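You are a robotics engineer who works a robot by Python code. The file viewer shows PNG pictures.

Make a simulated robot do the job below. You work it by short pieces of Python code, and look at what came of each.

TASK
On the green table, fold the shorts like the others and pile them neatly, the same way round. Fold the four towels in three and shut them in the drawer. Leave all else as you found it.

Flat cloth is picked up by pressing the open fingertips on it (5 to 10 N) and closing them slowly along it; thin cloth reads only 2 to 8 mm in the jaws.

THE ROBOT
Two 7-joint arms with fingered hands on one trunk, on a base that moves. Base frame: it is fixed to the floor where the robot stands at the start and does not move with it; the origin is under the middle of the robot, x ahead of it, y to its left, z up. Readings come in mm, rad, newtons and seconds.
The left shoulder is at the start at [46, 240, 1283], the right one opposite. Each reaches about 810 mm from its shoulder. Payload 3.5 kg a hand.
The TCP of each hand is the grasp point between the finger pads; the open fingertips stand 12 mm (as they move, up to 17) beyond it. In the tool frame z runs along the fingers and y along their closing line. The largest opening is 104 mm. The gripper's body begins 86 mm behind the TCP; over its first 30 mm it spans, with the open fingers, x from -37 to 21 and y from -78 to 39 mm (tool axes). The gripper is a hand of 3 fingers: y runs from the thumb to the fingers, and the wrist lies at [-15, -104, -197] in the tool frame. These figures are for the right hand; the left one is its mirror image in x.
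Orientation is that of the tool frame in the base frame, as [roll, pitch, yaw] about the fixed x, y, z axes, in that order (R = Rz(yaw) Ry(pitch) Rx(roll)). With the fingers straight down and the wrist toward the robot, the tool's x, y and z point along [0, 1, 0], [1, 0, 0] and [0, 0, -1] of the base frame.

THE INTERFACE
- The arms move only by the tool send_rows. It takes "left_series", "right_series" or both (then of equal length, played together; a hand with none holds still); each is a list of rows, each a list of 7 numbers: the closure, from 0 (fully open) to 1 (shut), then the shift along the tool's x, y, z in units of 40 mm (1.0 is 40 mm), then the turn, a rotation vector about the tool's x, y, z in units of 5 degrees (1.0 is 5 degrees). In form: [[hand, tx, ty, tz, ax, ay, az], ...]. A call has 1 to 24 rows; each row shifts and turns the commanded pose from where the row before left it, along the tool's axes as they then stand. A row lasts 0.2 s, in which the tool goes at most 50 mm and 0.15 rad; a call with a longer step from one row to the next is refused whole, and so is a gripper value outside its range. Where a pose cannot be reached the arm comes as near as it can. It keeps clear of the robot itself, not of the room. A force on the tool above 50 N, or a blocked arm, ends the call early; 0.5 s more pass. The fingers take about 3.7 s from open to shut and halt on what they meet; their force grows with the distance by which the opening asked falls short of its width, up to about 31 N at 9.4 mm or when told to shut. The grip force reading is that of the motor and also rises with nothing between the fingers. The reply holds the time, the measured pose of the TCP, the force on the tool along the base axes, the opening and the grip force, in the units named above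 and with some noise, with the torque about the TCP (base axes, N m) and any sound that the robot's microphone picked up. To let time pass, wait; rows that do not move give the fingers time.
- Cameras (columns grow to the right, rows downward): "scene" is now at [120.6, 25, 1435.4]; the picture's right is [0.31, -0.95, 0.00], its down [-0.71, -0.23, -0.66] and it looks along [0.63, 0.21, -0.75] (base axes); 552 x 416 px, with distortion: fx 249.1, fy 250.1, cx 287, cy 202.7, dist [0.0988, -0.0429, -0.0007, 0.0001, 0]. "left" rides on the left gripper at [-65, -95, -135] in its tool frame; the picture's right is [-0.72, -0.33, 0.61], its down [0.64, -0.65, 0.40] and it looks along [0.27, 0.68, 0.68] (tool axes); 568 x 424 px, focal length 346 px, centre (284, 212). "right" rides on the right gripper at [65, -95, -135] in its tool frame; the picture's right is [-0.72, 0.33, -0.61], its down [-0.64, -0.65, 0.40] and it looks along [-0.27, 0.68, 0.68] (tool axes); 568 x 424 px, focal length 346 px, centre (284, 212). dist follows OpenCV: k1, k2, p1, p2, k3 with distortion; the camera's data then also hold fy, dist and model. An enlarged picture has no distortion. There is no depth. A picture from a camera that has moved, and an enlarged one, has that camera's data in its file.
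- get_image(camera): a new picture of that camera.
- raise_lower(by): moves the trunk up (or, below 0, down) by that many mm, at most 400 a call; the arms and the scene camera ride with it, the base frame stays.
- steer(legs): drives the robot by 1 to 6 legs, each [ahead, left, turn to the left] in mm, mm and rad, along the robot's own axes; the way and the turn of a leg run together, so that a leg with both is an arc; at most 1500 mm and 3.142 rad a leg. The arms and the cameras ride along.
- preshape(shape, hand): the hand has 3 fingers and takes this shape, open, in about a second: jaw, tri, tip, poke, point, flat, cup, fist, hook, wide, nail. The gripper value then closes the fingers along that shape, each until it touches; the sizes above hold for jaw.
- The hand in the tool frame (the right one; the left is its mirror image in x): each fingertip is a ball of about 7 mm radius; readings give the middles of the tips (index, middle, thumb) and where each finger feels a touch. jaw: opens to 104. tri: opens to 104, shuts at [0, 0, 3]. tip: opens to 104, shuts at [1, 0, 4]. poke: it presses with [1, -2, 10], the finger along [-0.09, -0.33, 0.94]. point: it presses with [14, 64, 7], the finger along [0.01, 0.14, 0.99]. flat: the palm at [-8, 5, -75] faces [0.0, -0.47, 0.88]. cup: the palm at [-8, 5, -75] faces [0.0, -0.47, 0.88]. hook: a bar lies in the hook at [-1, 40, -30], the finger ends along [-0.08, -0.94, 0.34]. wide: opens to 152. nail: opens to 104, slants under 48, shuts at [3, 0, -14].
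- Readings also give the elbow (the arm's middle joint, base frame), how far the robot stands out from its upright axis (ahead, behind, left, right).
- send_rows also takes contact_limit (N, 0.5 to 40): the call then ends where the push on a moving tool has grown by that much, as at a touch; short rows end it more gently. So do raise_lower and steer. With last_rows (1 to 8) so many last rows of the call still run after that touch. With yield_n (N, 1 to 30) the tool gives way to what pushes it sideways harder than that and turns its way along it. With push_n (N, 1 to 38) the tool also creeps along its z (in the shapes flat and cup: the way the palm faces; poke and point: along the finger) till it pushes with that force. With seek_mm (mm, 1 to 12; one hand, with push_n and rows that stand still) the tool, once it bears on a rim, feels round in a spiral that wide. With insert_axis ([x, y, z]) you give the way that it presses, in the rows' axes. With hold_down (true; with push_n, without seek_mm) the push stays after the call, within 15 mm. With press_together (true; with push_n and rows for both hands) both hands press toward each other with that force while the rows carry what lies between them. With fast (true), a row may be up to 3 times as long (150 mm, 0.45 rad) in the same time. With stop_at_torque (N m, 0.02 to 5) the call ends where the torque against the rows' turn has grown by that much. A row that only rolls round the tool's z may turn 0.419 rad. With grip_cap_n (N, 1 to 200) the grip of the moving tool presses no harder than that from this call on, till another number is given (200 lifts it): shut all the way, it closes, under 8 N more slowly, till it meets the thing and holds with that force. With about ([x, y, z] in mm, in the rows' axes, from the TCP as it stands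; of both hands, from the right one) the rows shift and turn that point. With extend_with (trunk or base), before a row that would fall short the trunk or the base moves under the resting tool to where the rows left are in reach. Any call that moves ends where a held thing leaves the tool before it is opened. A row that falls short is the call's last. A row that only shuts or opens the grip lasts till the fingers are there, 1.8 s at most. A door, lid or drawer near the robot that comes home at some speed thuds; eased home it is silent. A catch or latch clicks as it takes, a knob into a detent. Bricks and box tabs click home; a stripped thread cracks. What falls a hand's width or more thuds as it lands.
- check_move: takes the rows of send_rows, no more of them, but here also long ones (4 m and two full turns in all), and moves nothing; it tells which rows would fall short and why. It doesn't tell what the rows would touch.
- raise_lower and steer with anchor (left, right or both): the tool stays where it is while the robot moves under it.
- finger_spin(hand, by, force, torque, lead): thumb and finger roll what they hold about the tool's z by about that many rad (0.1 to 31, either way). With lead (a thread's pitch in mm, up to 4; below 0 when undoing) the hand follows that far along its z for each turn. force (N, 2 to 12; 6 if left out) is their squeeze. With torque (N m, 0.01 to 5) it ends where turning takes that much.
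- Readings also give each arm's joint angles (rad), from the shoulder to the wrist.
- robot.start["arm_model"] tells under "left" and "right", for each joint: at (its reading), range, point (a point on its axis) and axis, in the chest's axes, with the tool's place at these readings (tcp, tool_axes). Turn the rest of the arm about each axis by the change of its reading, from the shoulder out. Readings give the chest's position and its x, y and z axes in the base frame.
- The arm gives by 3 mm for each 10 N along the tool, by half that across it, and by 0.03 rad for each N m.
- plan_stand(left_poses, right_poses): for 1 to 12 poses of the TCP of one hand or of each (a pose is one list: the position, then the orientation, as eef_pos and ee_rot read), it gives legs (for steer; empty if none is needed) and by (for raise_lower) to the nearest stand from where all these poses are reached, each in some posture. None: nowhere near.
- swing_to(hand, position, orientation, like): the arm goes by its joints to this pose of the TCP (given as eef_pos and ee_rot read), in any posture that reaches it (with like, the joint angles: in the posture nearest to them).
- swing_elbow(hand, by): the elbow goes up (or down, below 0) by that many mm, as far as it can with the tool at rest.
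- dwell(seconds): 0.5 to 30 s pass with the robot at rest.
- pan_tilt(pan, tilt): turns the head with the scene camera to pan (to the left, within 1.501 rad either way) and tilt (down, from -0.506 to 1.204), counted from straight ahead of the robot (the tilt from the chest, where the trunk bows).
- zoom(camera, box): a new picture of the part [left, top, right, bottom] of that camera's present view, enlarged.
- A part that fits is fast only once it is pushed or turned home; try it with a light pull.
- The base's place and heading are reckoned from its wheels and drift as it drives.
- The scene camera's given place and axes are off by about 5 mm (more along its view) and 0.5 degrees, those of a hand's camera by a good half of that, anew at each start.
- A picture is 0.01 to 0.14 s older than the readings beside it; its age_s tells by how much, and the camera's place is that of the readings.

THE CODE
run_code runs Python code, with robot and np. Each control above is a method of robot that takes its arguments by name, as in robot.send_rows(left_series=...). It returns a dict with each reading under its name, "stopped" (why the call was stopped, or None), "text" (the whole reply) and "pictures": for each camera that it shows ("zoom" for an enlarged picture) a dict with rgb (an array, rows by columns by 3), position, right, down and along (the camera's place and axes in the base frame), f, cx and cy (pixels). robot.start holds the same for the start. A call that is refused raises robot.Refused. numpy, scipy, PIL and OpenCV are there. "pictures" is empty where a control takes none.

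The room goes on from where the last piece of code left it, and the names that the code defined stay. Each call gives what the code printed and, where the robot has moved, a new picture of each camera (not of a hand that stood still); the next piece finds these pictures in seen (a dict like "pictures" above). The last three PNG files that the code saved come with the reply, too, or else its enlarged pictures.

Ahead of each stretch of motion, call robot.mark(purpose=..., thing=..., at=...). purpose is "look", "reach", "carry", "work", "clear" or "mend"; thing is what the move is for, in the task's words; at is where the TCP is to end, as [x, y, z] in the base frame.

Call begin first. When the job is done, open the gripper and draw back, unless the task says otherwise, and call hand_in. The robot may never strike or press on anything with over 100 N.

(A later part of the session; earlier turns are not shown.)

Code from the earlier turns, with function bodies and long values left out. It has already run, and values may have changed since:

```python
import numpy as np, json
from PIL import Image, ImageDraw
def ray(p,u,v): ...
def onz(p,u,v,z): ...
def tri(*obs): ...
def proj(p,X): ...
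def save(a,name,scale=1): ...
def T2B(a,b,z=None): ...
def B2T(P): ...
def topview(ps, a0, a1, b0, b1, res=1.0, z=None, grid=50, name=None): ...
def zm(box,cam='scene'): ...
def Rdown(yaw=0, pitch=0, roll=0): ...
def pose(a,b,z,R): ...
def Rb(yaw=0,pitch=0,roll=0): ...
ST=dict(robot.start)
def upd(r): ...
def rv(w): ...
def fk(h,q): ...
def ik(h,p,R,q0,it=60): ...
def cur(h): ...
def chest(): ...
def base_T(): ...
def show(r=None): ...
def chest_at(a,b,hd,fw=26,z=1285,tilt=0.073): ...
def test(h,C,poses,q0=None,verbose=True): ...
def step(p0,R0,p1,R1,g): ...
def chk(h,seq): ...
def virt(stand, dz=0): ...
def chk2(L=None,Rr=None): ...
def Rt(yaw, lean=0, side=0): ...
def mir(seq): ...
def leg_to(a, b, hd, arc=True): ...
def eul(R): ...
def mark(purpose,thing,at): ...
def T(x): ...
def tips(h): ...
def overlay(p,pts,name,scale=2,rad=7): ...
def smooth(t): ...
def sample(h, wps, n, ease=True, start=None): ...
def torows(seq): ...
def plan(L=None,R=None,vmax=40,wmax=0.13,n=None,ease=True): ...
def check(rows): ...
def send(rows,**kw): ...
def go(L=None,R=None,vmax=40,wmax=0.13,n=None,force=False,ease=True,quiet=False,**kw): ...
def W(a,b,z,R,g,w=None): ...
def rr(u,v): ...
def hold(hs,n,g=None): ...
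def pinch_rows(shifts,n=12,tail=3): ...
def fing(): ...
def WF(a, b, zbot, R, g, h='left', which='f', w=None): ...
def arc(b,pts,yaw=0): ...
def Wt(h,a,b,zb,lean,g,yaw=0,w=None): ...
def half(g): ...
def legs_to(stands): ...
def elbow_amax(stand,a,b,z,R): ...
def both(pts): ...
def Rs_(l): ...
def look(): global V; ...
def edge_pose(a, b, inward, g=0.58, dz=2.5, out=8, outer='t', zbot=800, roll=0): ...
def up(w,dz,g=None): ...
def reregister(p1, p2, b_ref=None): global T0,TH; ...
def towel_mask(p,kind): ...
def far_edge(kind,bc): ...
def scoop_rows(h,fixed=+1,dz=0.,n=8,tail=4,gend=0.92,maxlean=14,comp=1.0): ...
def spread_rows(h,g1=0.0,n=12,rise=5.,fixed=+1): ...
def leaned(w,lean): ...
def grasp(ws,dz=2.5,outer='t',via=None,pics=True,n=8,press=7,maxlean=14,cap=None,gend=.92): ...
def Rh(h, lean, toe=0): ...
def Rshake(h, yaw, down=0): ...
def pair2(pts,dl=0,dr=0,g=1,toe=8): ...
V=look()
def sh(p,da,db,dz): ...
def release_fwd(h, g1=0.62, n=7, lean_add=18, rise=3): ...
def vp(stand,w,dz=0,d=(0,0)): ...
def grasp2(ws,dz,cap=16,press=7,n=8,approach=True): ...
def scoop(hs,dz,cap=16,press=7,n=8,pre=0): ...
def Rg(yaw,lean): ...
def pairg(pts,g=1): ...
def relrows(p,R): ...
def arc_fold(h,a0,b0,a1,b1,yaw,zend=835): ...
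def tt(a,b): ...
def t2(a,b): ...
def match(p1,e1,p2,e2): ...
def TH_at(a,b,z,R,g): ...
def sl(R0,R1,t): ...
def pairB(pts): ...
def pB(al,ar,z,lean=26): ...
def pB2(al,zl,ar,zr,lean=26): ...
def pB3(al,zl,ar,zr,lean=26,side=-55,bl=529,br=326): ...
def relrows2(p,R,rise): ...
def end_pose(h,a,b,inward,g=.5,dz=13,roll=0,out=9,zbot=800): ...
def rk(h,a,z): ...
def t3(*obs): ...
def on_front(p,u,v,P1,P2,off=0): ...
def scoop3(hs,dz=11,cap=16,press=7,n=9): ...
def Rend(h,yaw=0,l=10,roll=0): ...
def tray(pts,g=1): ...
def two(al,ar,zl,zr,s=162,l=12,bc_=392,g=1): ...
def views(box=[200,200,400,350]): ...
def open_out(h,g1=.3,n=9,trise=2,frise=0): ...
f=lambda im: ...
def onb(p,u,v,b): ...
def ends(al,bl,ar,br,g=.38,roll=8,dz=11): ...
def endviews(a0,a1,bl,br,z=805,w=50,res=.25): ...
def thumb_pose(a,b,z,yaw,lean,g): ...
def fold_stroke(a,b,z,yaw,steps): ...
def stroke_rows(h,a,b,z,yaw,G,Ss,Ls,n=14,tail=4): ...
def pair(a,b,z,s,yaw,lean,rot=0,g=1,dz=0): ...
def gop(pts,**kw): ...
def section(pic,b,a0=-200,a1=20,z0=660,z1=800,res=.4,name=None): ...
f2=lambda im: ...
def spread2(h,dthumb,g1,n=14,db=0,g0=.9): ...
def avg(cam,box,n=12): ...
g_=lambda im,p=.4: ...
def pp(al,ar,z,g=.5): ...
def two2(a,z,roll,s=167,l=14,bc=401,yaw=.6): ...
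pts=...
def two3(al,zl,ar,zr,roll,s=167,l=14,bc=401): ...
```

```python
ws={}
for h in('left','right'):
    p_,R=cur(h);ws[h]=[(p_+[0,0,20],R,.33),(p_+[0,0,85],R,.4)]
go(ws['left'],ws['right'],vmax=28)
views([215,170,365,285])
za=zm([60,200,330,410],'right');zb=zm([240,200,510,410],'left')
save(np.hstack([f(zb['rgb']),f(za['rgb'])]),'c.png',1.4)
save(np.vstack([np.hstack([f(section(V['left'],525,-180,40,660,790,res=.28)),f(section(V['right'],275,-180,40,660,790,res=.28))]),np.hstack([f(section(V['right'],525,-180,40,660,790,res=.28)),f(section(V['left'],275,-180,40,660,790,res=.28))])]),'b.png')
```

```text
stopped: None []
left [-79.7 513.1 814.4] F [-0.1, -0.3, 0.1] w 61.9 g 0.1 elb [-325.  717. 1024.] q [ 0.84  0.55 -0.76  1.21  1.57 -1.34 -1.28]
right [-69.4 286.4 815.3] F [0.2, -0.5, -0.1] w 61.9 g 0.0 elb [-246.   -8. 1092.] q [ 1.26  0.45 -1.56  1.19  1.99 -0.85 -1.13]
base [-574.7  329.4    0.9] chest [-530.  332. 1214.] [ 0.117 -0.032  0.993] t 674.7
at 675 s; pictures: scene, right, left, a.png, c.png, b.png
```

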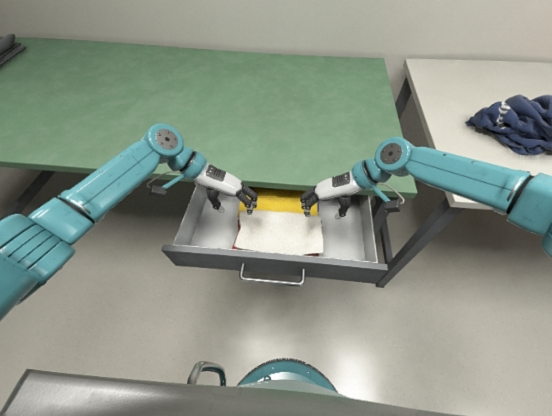

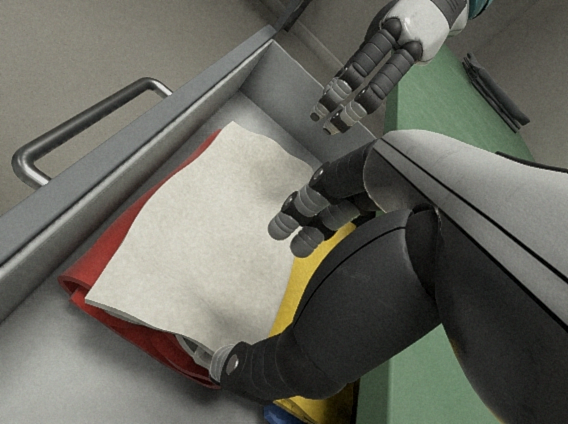

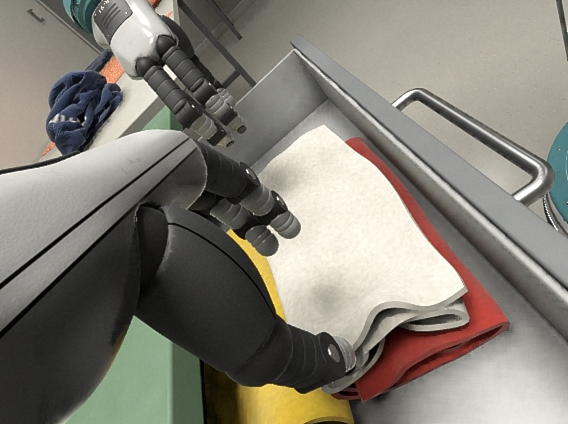

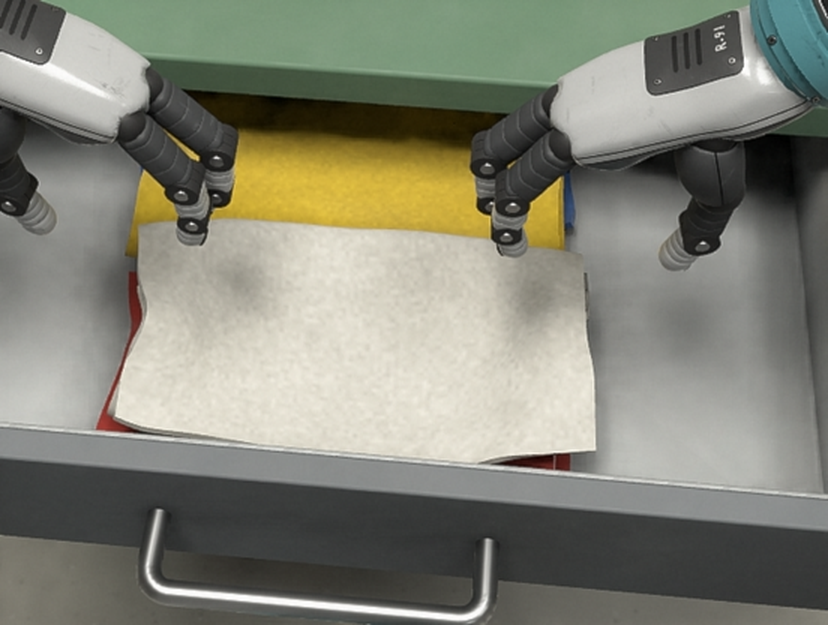

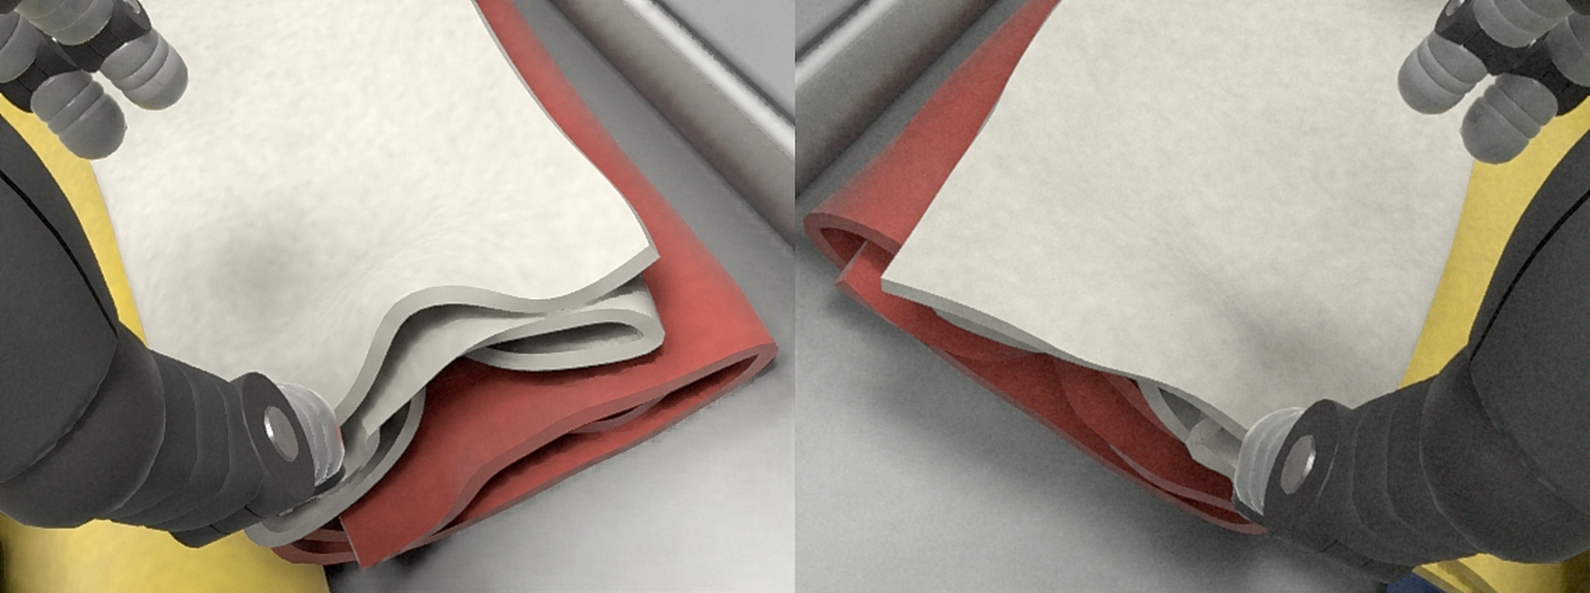

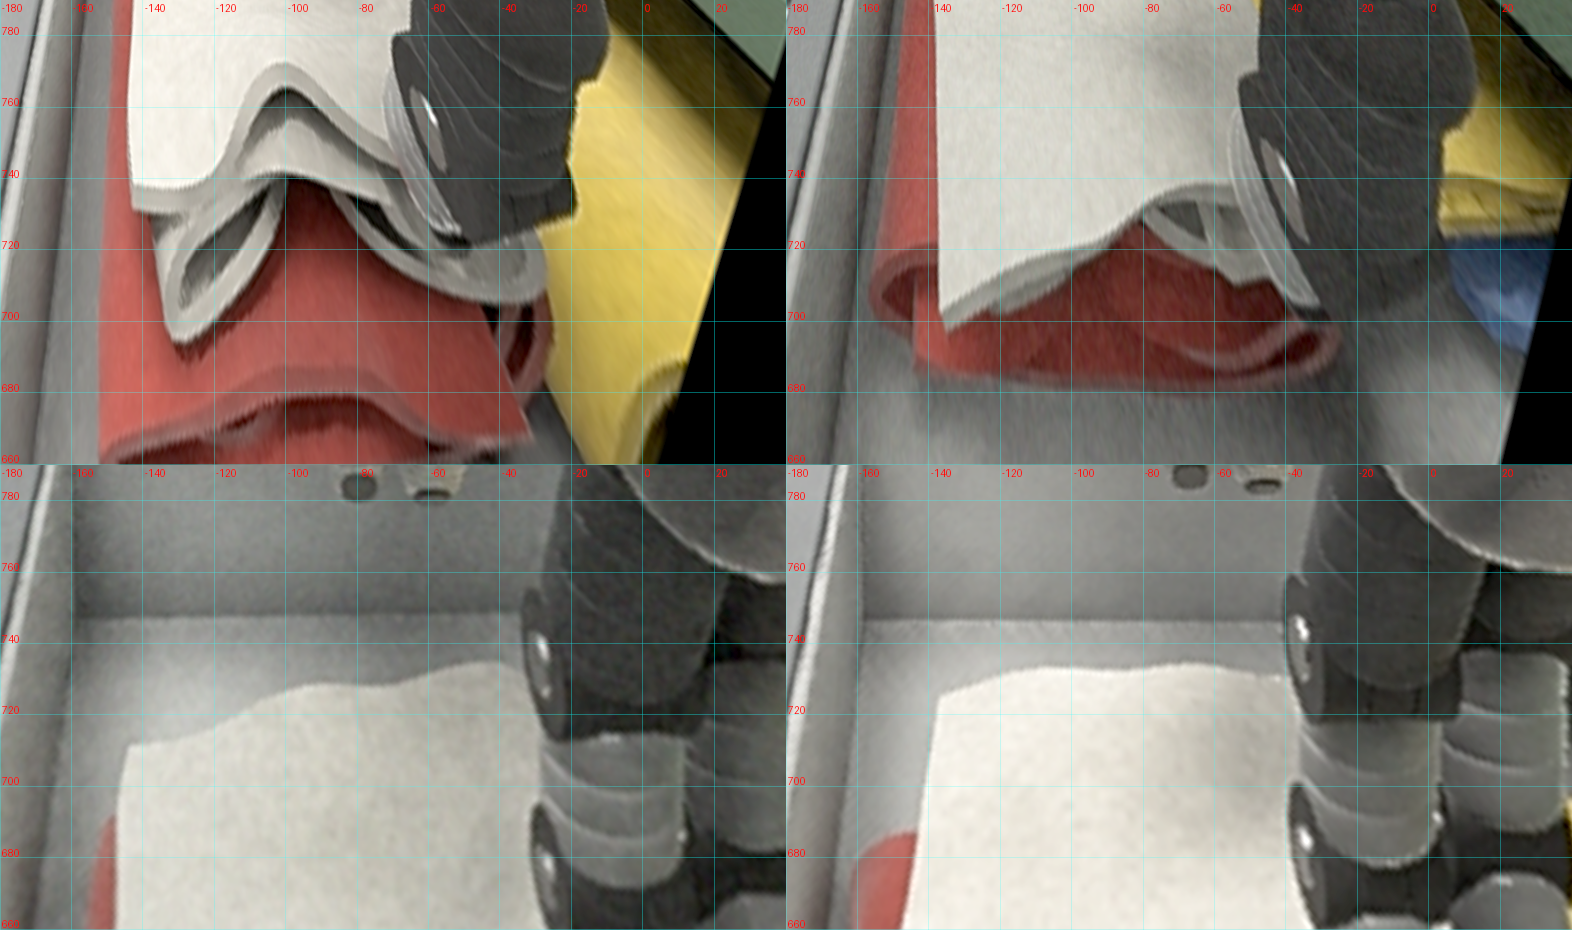

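```python
ims=[]
for h in('left','right'):
    topview([V[h]],-270,-140,280,520,res=.35,z=712,grid=20,name='t.png');ims.append(np.array(Image.open('t.png')))
topview([zm([215,225,330,300])],-270,-140,280,520,res=.35,z=712,grid=20,name='t.png');i3=np.array(Image.open('t.png'))
save(np.vstack([np.hstack(ims),np.hstack([i3,i3*0])]),'b.png')
here=tuple(base_T())
for l_,b_ in[(40,425),(35,425),(35,440),(30,440)]:
    R=Rg(.6,l_);z_=R[:,2];g0=W(-220,b_,712,R,.68)[0]+5*z_
    seq=[W(-110,520,850,Rend('left',0,8),.5)[:2],W(-200,470,830,Rg(-35,25),.6)[:2],(g0-60*z_,R),(g0,R),(g0+T2B(110,0,0)-T2B(0,0,0),R),(g0+T2B(222,0,0)-T2B(0,0,0),R)]
    print(l_,b_,chk2(seq,None)[:260])
```

```text
40 425 every row is in reach
35 425 every row is in reach
35 440 every row is in reach
30 440 every row is in reach
at 675 s; pictures: scene, t.png, b.png
```

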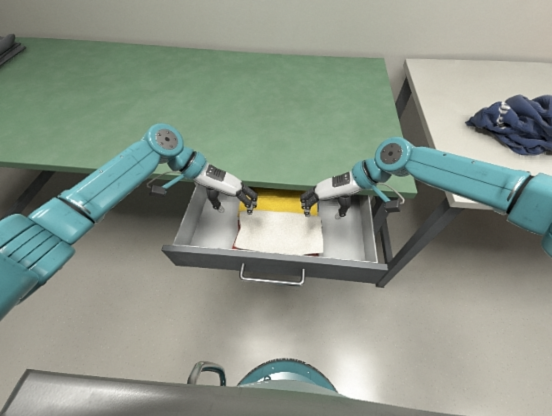

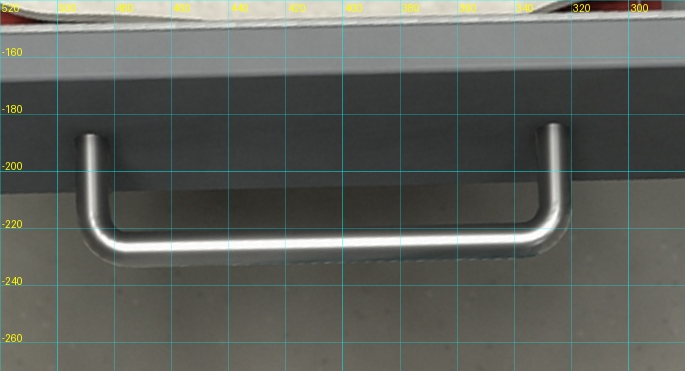

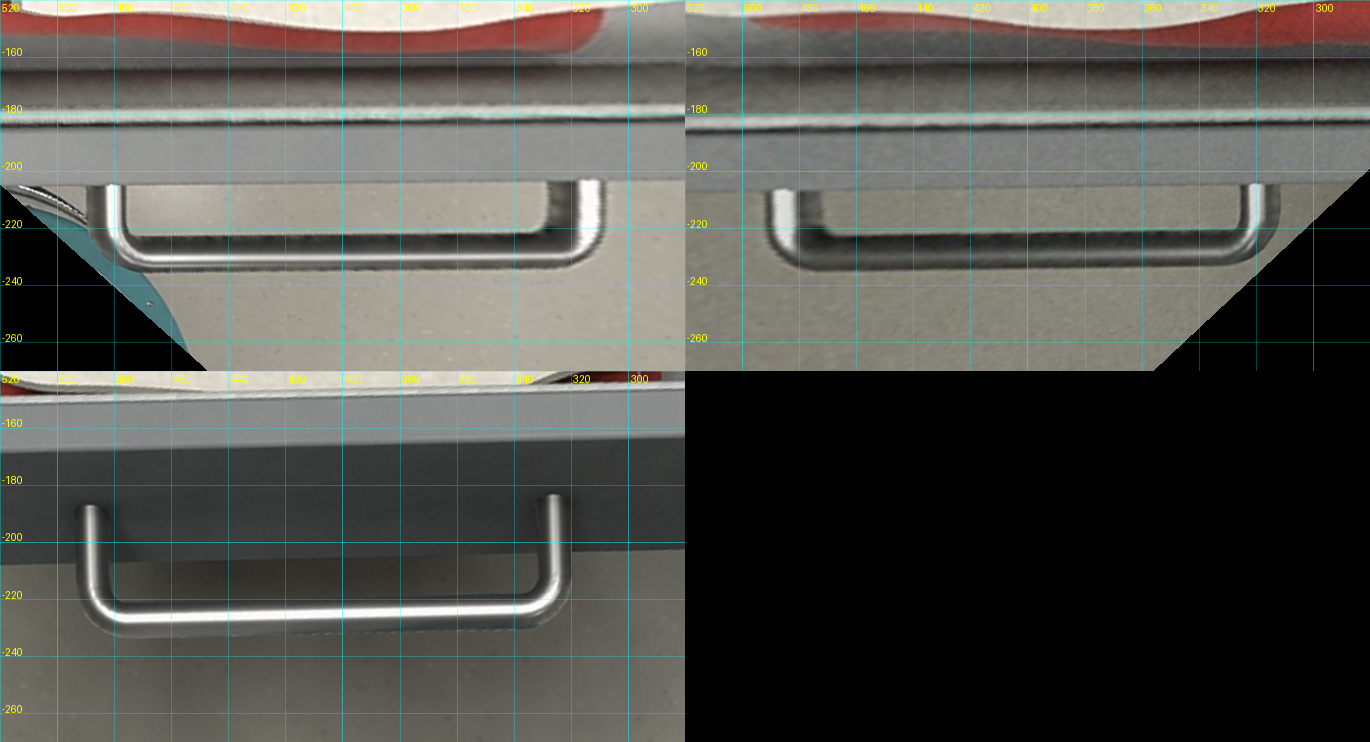

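```python
Rh_=Rg(.7,38);z_=Rh_[:,2];g0=W(-228,425,712,Rh_,.68)[0]+4*z_
mark('reach','drawer',g0)
Lp=[W(-115,515,845,Rend('left',0,8),.48),W(-205,470,830,Rg(-38,24),.58),(g0-62*z_,Rh_,.68),(g0-22*z_,Rh_,.68)]
Rp=[W(-100,270,850,Rend('right',0,6),.35),W(-170,190,885,Rg(70,10),.25),W(-230,110,900,Rg(50,15),.2)]
go(Lp,Rp,vmax=40,wmax=.14,quiet=True)
look();save(zm([170,130,470,380],'left')['rgb'],'c.png',1.4)
p_,R_=cur('left');print(B2T(p_).round(1))
save(section(V['left'],425,-300,-150,660,790,res=.25),'b.png')
```

```text
[-239.4  426.   726.8]
at 680 s; pictures: scene, right, left, c.png, b.png
```

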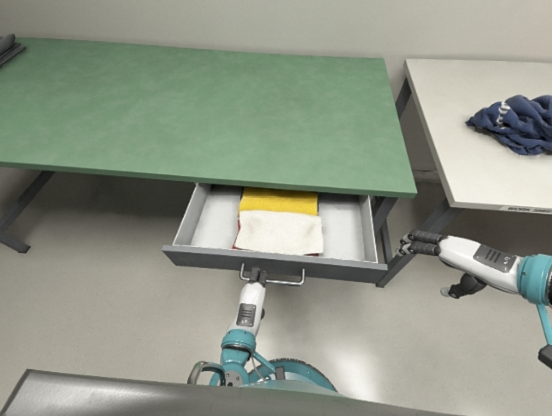

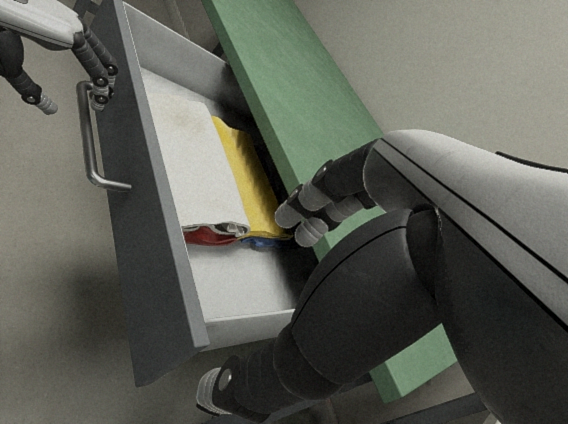

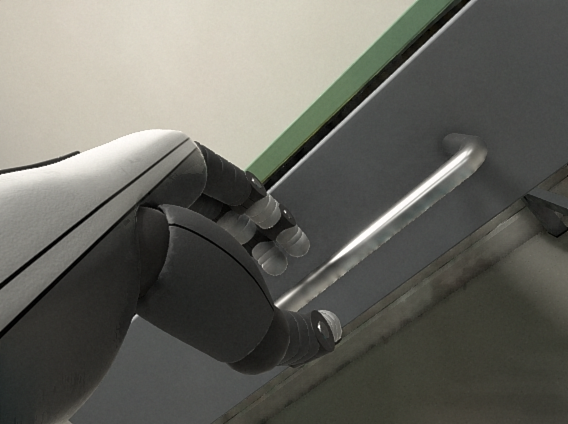

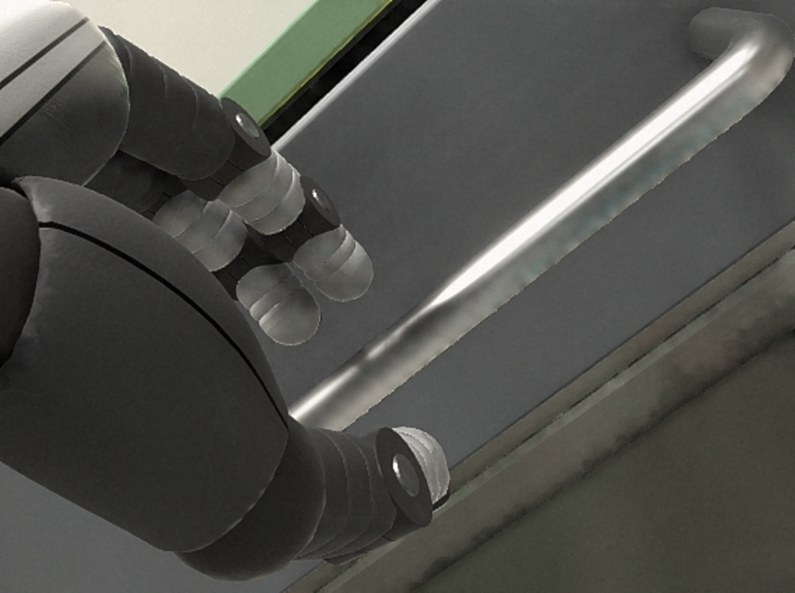

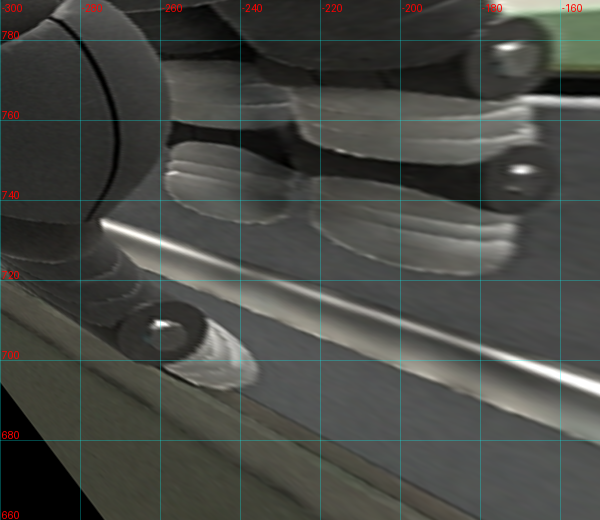

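```python
save(f(zm([170,195,300,270],'right')['rgb']),'a.png',2)
save(zm([225,175,335,265])['rgb'],'b.png',1.8)
```

```text
at 680 s; pictures: a.png, b.png
```

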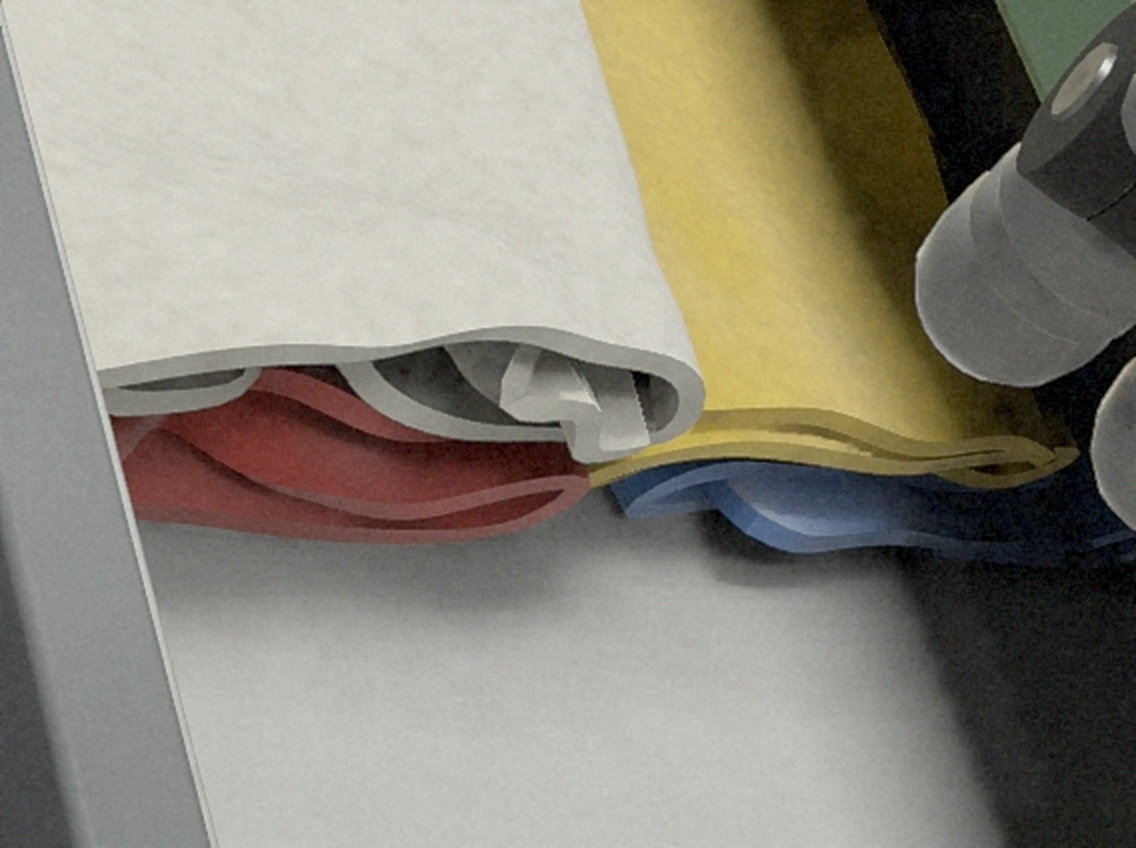

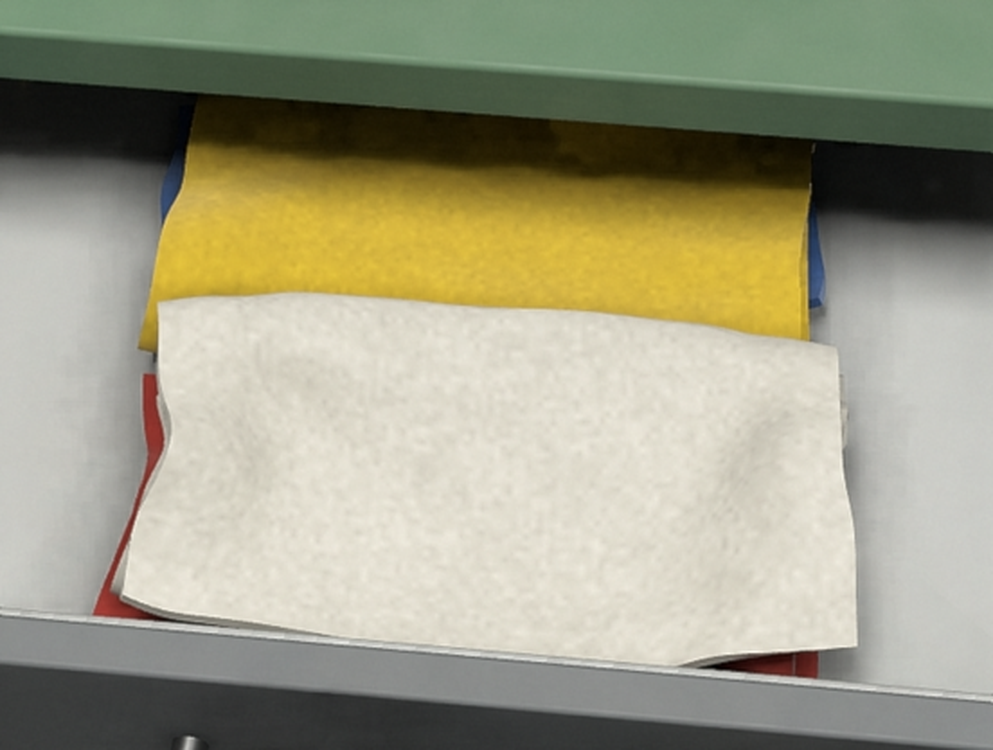

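```python
go([(g0,Rh_,.72)],None,n=4,quiet=True)
show(send({'left':[[g,0,0,0,0,0,0] for g in(.8,.88,1,1,1,1)]},grip_cap_n=22));fing()
d_=T2B(np.cos(np.radians(.7)),np.sin(np.radians(.7)),0)-T2B(0,0,0)
p_,R_=cur('left');pstart=p_.copy()
mark('work','drawer',p_+214*d_)
rows=plan([(p_+186*d_,R_,1)],None,vmax=18);print(check(rows),len(rows['left']))
show(send(rows,yield_n=10))
views([200,160,380,300])
```

```text
stopped: None ['left_touch: [[-7.8, 8.7, -5.1], [10.2, 8.3, -4.3], [-0.7, -0.3, -5.8]]']
left [-223.9  425.6  706.7] F [4.6, -0.3, 1.2] w 9.9 g 22.0 elb [-604.  615.  925.] q [-0.25  0.21 -0.73  1.62 -1.68 -0.75  1.82]
right [-229.3  110.   900.9] F [0.2, 0.2, -0.2] w 82.1 g 0.1 elb [-474. -208. 1191.] q [ 1.15  1.55 -1.69  2.4   0.72 -0.27  0.38]
base [-574.8  329.5    0.9] chest [-530.  332. 1214.] [ 0.117 -0.032  0.993] t 683.5
left_fingertips: [[-6.2, 8.0, 2.2], [11.3, 8.3, 1.8], [-1.6, -3.3, -1.2]]
left_touch: [[-7.8, 8.7, -5.1], [10.2, 8.3, -4.3], [-0.7, -0.3, -5.8]]
right_fingertips: [[6.0, 49.1, 3.7], [-11.4, 47.4, 3.4], [-0.6, -50.0, 3.5]]
every row is in reach 13
stopped: None ['left_touch: [[-8.9, 8.0, -12.2], -, [-0.4, -1.6, -6.1]]']
left [-41.7 427.1 705.3] F [-2.9, 1.1, -0.6] w 1.9 g 22.1 elb [-463.  573.  913.] q [ 0.22  0.05 -0.61  1.2  -1.5  -0.55  1.76]
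right [-229.4  110.   900.9] F [0.2, 0.2, -0.1] w 82.1 g 0.1 elb [-474. -208. 1191.] q [ 1.15  1.55 -1.69  2.4   0.72 -0.27  0.38]
base [-574.8  329.5    0.9] chest [-530.  332. 1214.] [ 0.117 -0.032  0.993] t 686.5
at 686 s; pictures: scene, left, a.png, c.png
```

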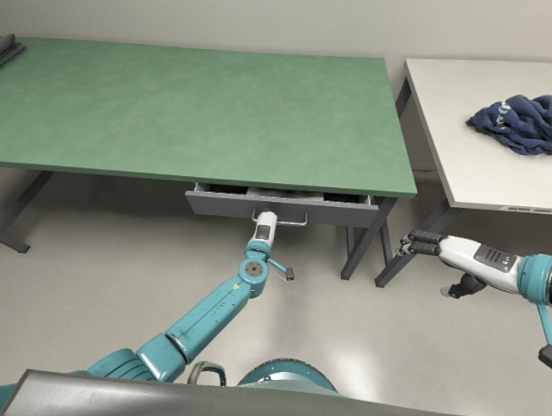

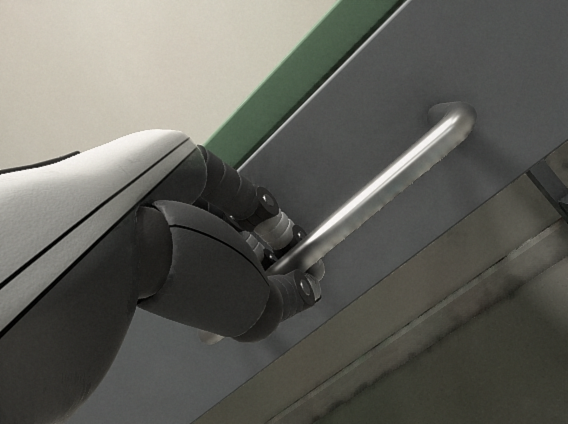

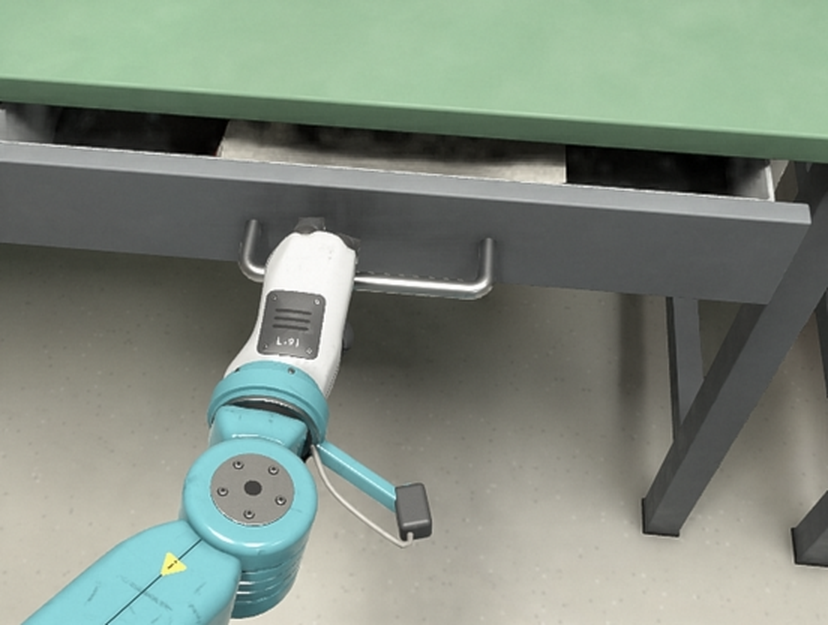

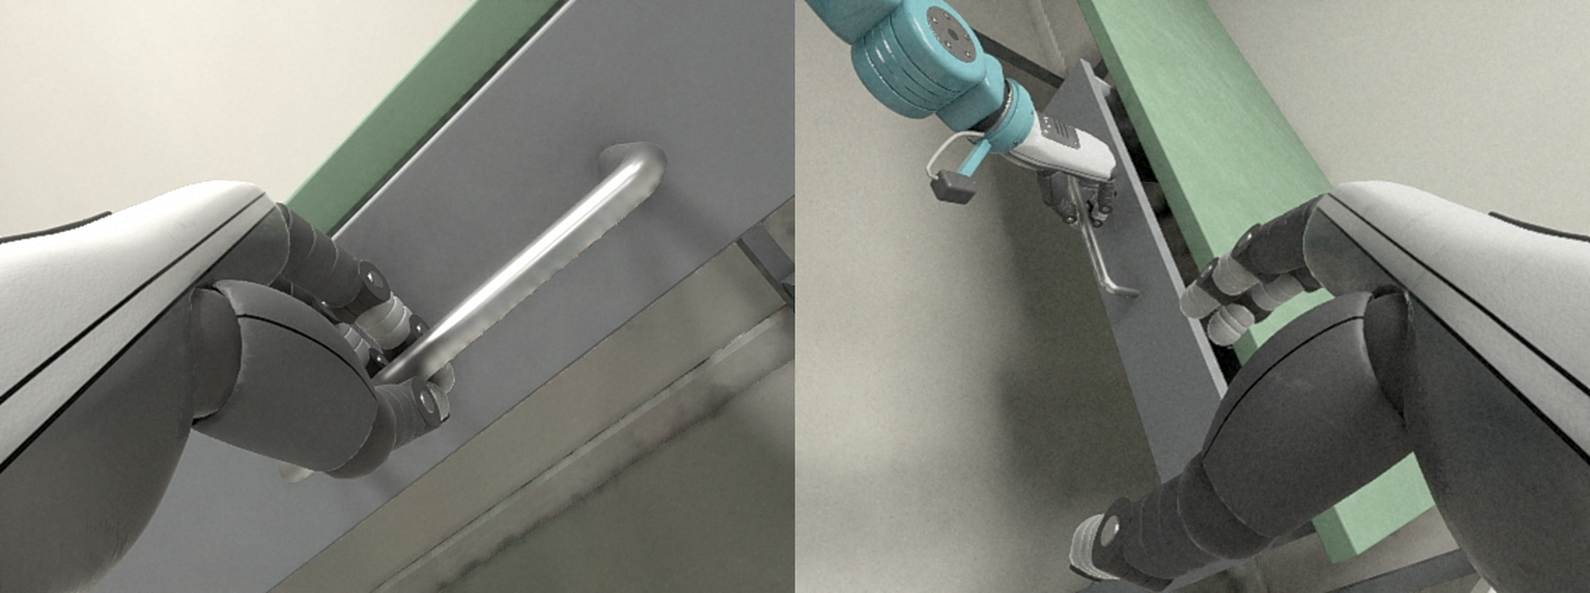

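```python
p_,R_=cur('left')
rows=plan([(p_+50*d_,R_,1)],None,vmax=3.6,ease=False);print(check(rows),len(rows['left']))
show(send(rows,contact_limit=9));print(ST['text'][:900])
views([200,160,380,300])
```

```text
every row is in reach 14
stopped: None ['left_touch: [[-9.3, 7.6, -11.6], -, [-0.6, -1.9, -6.1]]', 'heard: thud']
left [  5.7 427.8 705. ] F [-6.8, 0.9, -0.8] w 1.9 g 22.1 elb [-415.  562.  926.] q [ 0.38  0.01 -0.62  0.98 -1.53 -0.52  1.87]
right [-229.8  110.   901. ] F [0.5, 0.2, 0.0] w 82.1 g 0.0 elb [-474. -208. 1191.] q [ 1.15  1.55 -1.69  2.4   0.72 -0.27  0.38]
base [-574.9  329.5    0.9] chest [-530.  332. 1214.] [ 0.117 -0.032  0.993] t 689.6
t: 689.6
left_eef_pos: [833.1, 264.6, 705.0]
left_ee_rot: [2.48, -0.004, 1.296]
left_ft_force: [-6.8, 0.9, -0.8]
left_moment: [-0.02, 0.01, -0.03]
left_width: 1.9
left_grasp_force: 22.1
left_shape: jaw
left_fingertips: [[-7.3, 4.9, 1.8], [10.8, 1.1, 1.1], [0.7, -3.1, 0.9]]
left_touch: [[-9.3, 7.6, -11.6], -, [-0.6, -1.9, -6.1]]
left_joint angles: [0.377, 0.012, -0.623, 0.984, -1.531, -0.518, 1.869]
left_elbow: [466.0, 510.0, 926.0]
right_eef_pos: [518.6, 24.7, 901.0]
right_ee_rot: [2.885, -0.002, 2.163]
right_ft_force: [0.5, 0.2, 0.0]
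right_moment: [-0.04, 0.02, -0.01]
right_width: 82.1
right_grasp_force: 0.0
right_shape: jaw
right_fingertips: [[6.0, 49.1, 3.7], [-11.4, 47.4, 3.4], [-0.6, -50.0, 3.5]]
right_joint angles: [1.148, 1.553, -1.686, 2.403, 0.723, -0.267, 0.38]
right_elbow: [196.0, -213.0, 1191.0]
left joints allow a turn about the tool's z of: [2.967, -0.349]
trunk travel left
at 690 s; pictures: scene, left, a.png, c.png
```

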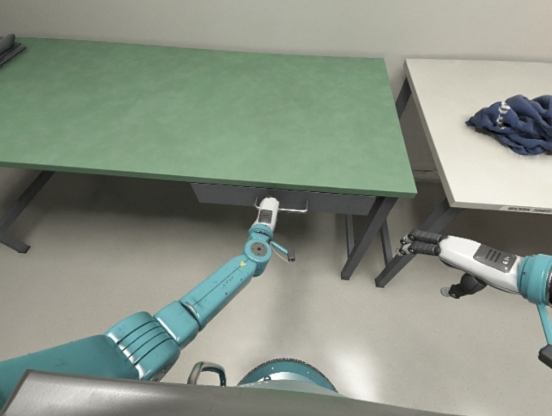

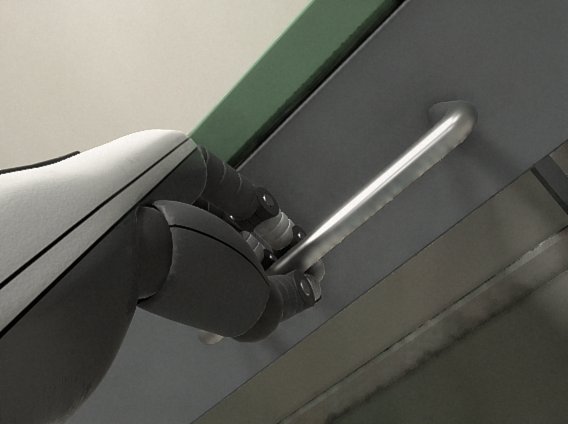

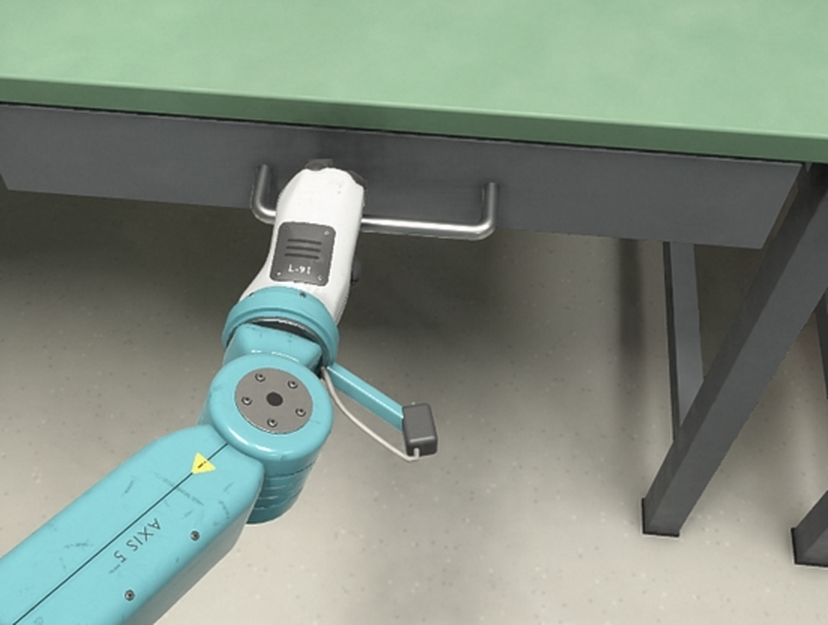

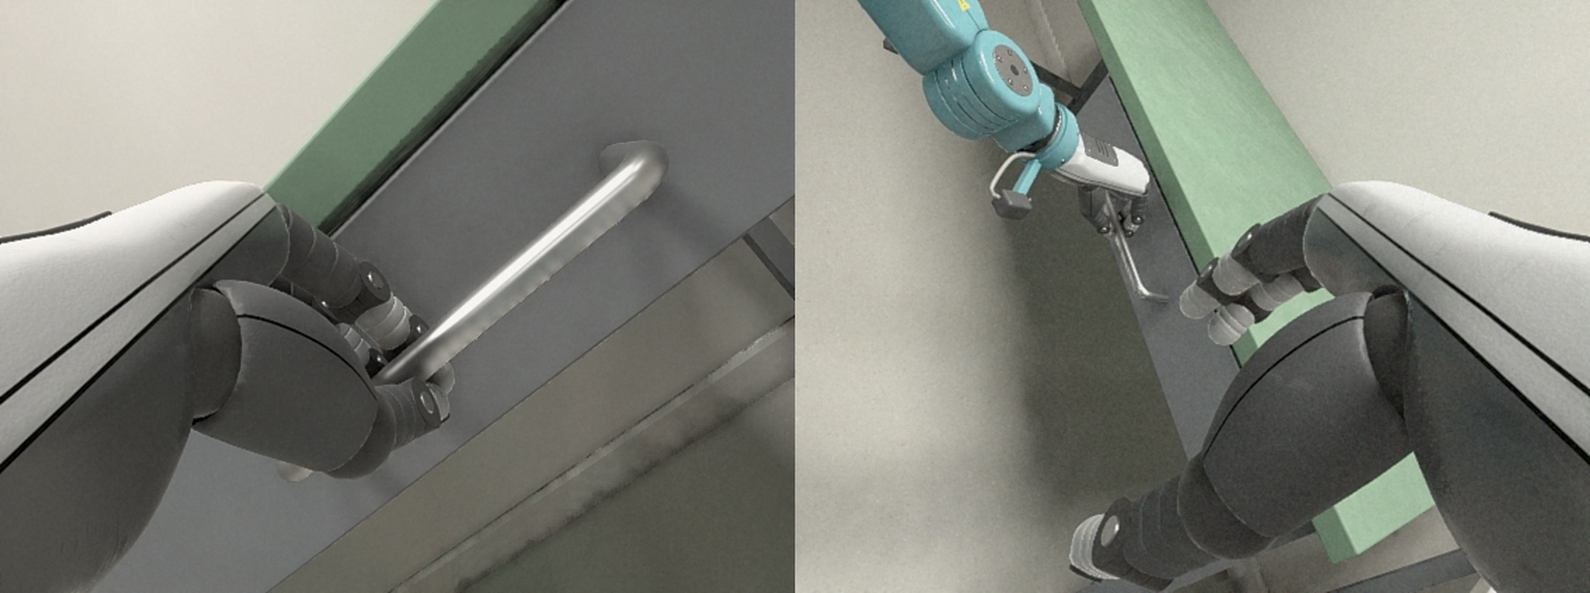

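```python
zs=zm([230,170,340,240])
out=[]
for p in(zs,V['right']):
    row=[]
    for z in(712,800):
        topview([p],-50,60,300,400,res=.25,z=z,grid=10,name='t.png');row.append(np.array(Image.open('t.png')))
    out.append(np.hstack(row))
save(np.hstack(out),'b.png')
```

```text
at 690 s; pictures: t.png, b.png
```

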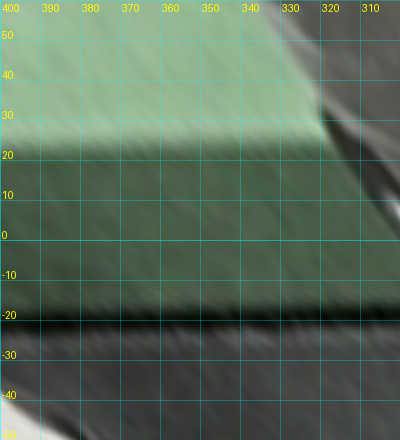

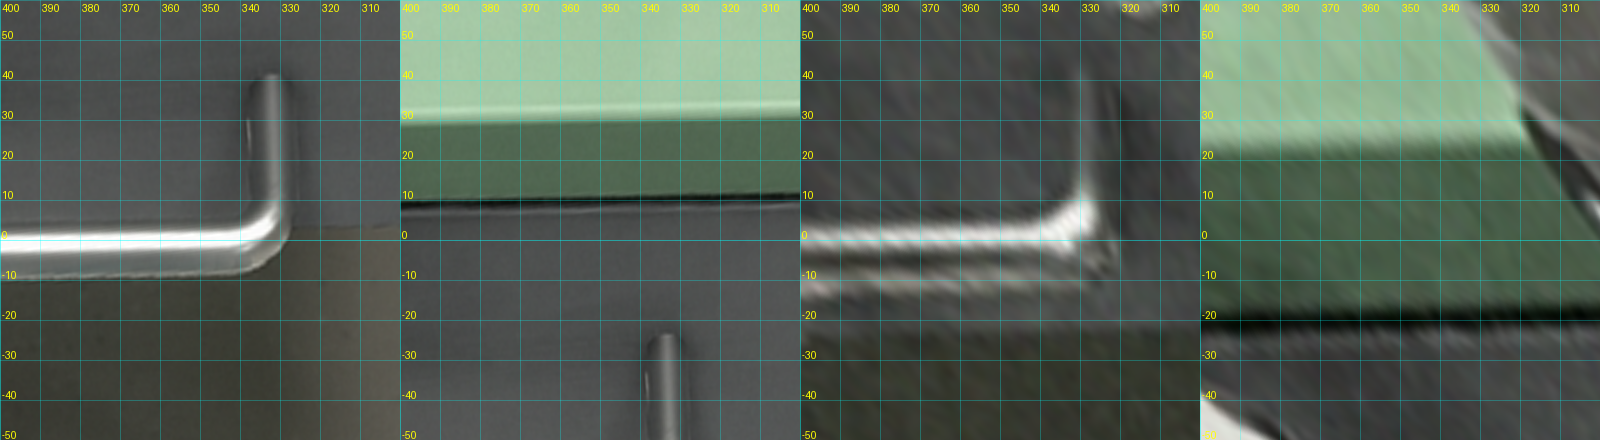

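```python
p_,R_=cur('left');z_=R_[:,2]
end=W(-215,570,850,Rg(-15,25),.1)
mark('clear','drawer',end[0])
rows={'left':[[.9,0,0,-.03,0,0,0],[.84,0,0,-.03,0,0,0],[.78,0,0,-.04,0,0,0],[.72,0,0,-.06,0,0,0],[.7,0,0,-.1,0,0,0],[.7,0,0,-.2,0,0,0],[.7,0,0,-.35,0,0,0]]}
show(send(rows))
p_,R_=cur('left')
go([(p_-45*z_,R_,.6),W(-140,490,810,Rg(-8,30),.35),end],None,vmax=35)
views([200,160,380,300])
zs=zm([230,170,340,240]);row=[]
for z in(712,800):
    topview([zs],-50,60,300,500,res=.3,z=z,grid=10,name='t.png');row.append(np.array(Image.open('t.png')))
save(np.hstack(row),'b.png')
```

```text
stopped: None []
left [-10.2 427.7 735.3] F [1.4, 0.0, 1.1] w 30.8 g 0.1 elb [-441.  576.  918.] q [ 0.29  0.06 -0.62  1.23 -1.3  -0.55  1.59]
right [-229.7  109.9  900.7] F [0.4, 0.1, 0.0] w 82.1 g 0.1 elb [-473. -209. 1191.] q [ 1.15  1.55 -1.69  2.4   0.72 -0.26  0.38]
base [-574.8  329.5    0.9] chest [-530.  332. 1214.] [ 0.116 -0.032  0.993] t 691.5
stopped: None []
left [-215.   569.7  849.3] F [1.0, -0.4, 0.4] w 95.0 g 0.0 elb [-555.  836. 1066.] q [-0.29  1.1  -0.5   2.38 -0.49 -0.69  1.31]
right [-229.7  110.   900.9] F [0.3, 0.2, 0.0] w 82.1 g 0.0 elb [-473. -209. 1191.] q [ 1.15  1.55 -1.69  2.4   0.72 -0.26  0.38]
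base [-574.7  329.4    0.9] chest [-530.  332. 1214.] [ 0.116 -0.032  0.993] t 694.3
at 694 s; pictures: scene, left, c.png, t.png, b.png
```

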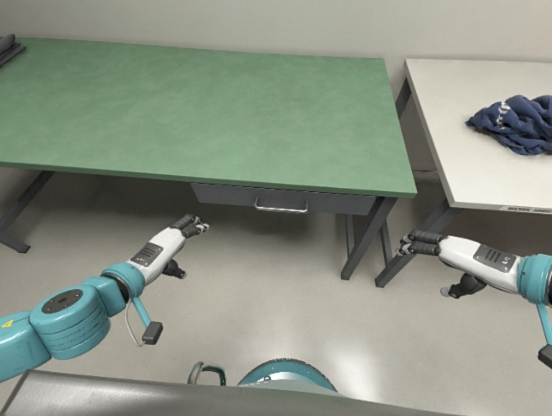

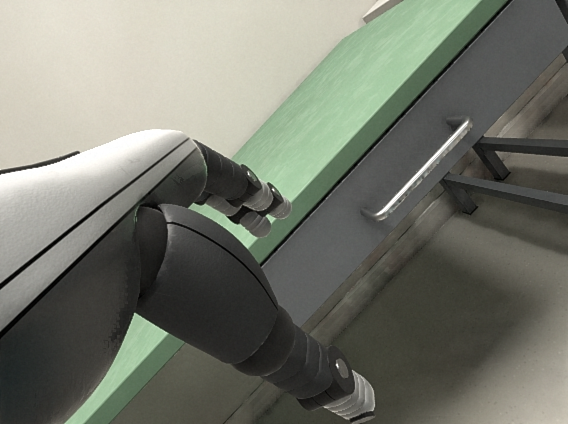

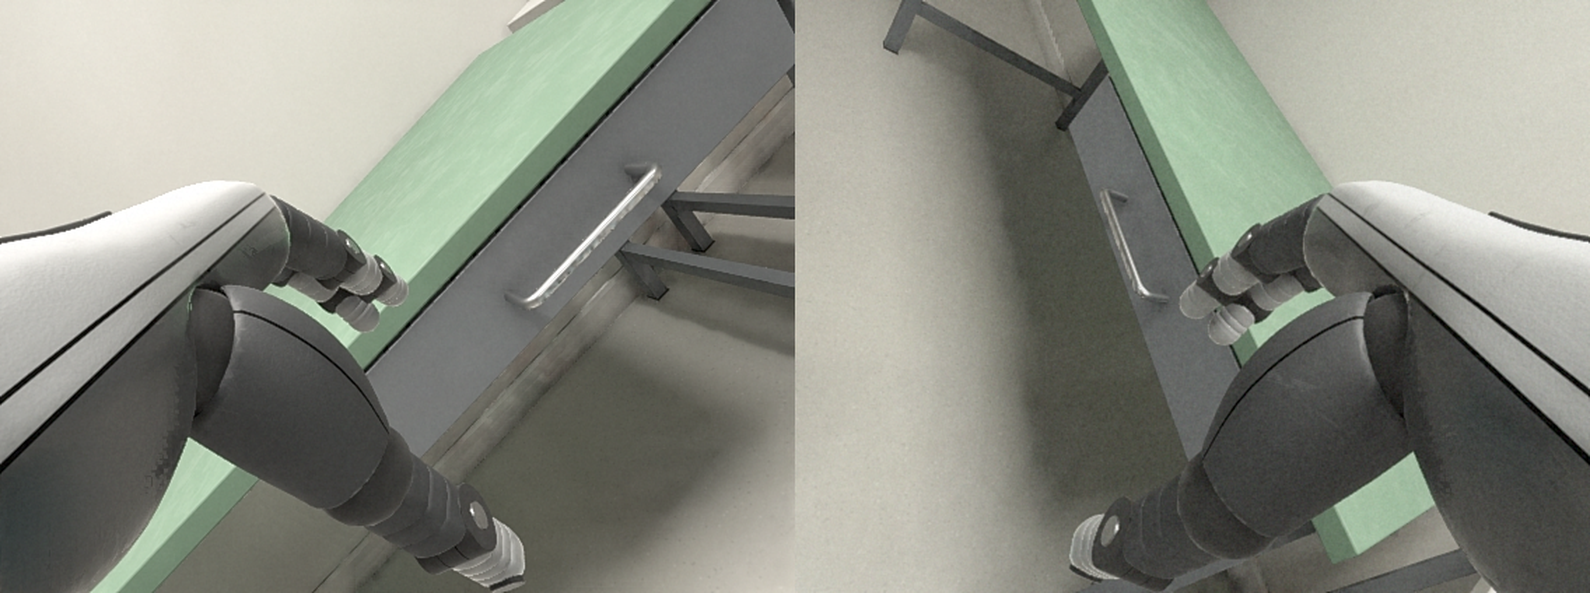

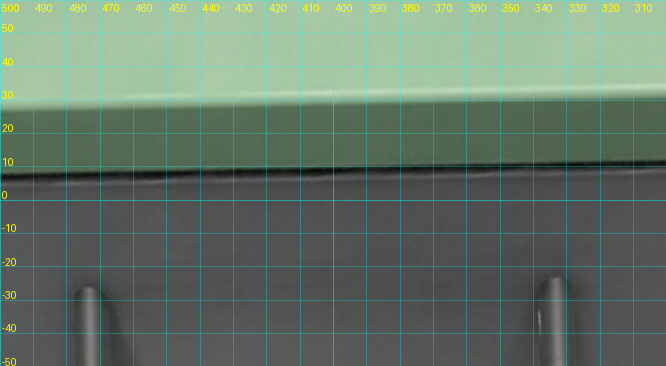

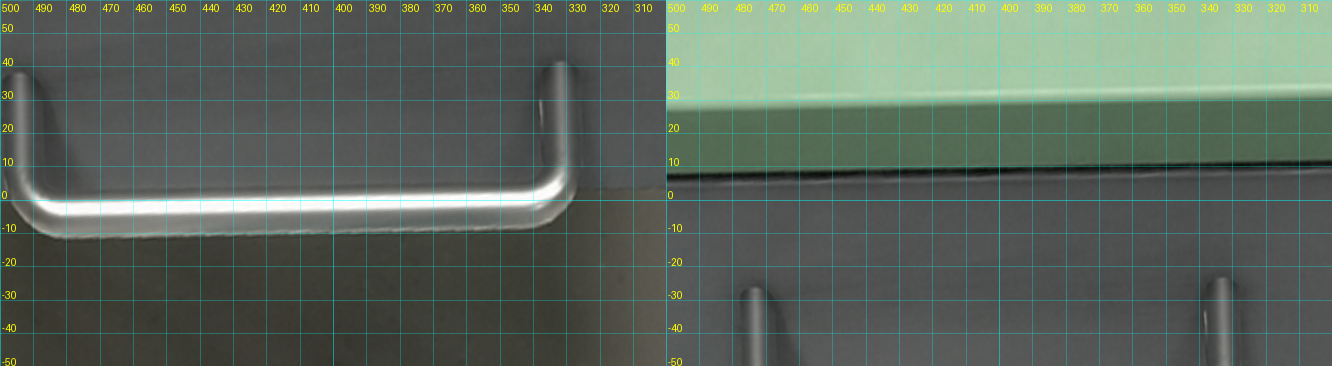

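```python
save(f(zm([0,15,80,85])['rgb']),'a.png',1.4)
```

```text
at 694 s; pictures: a.png
```

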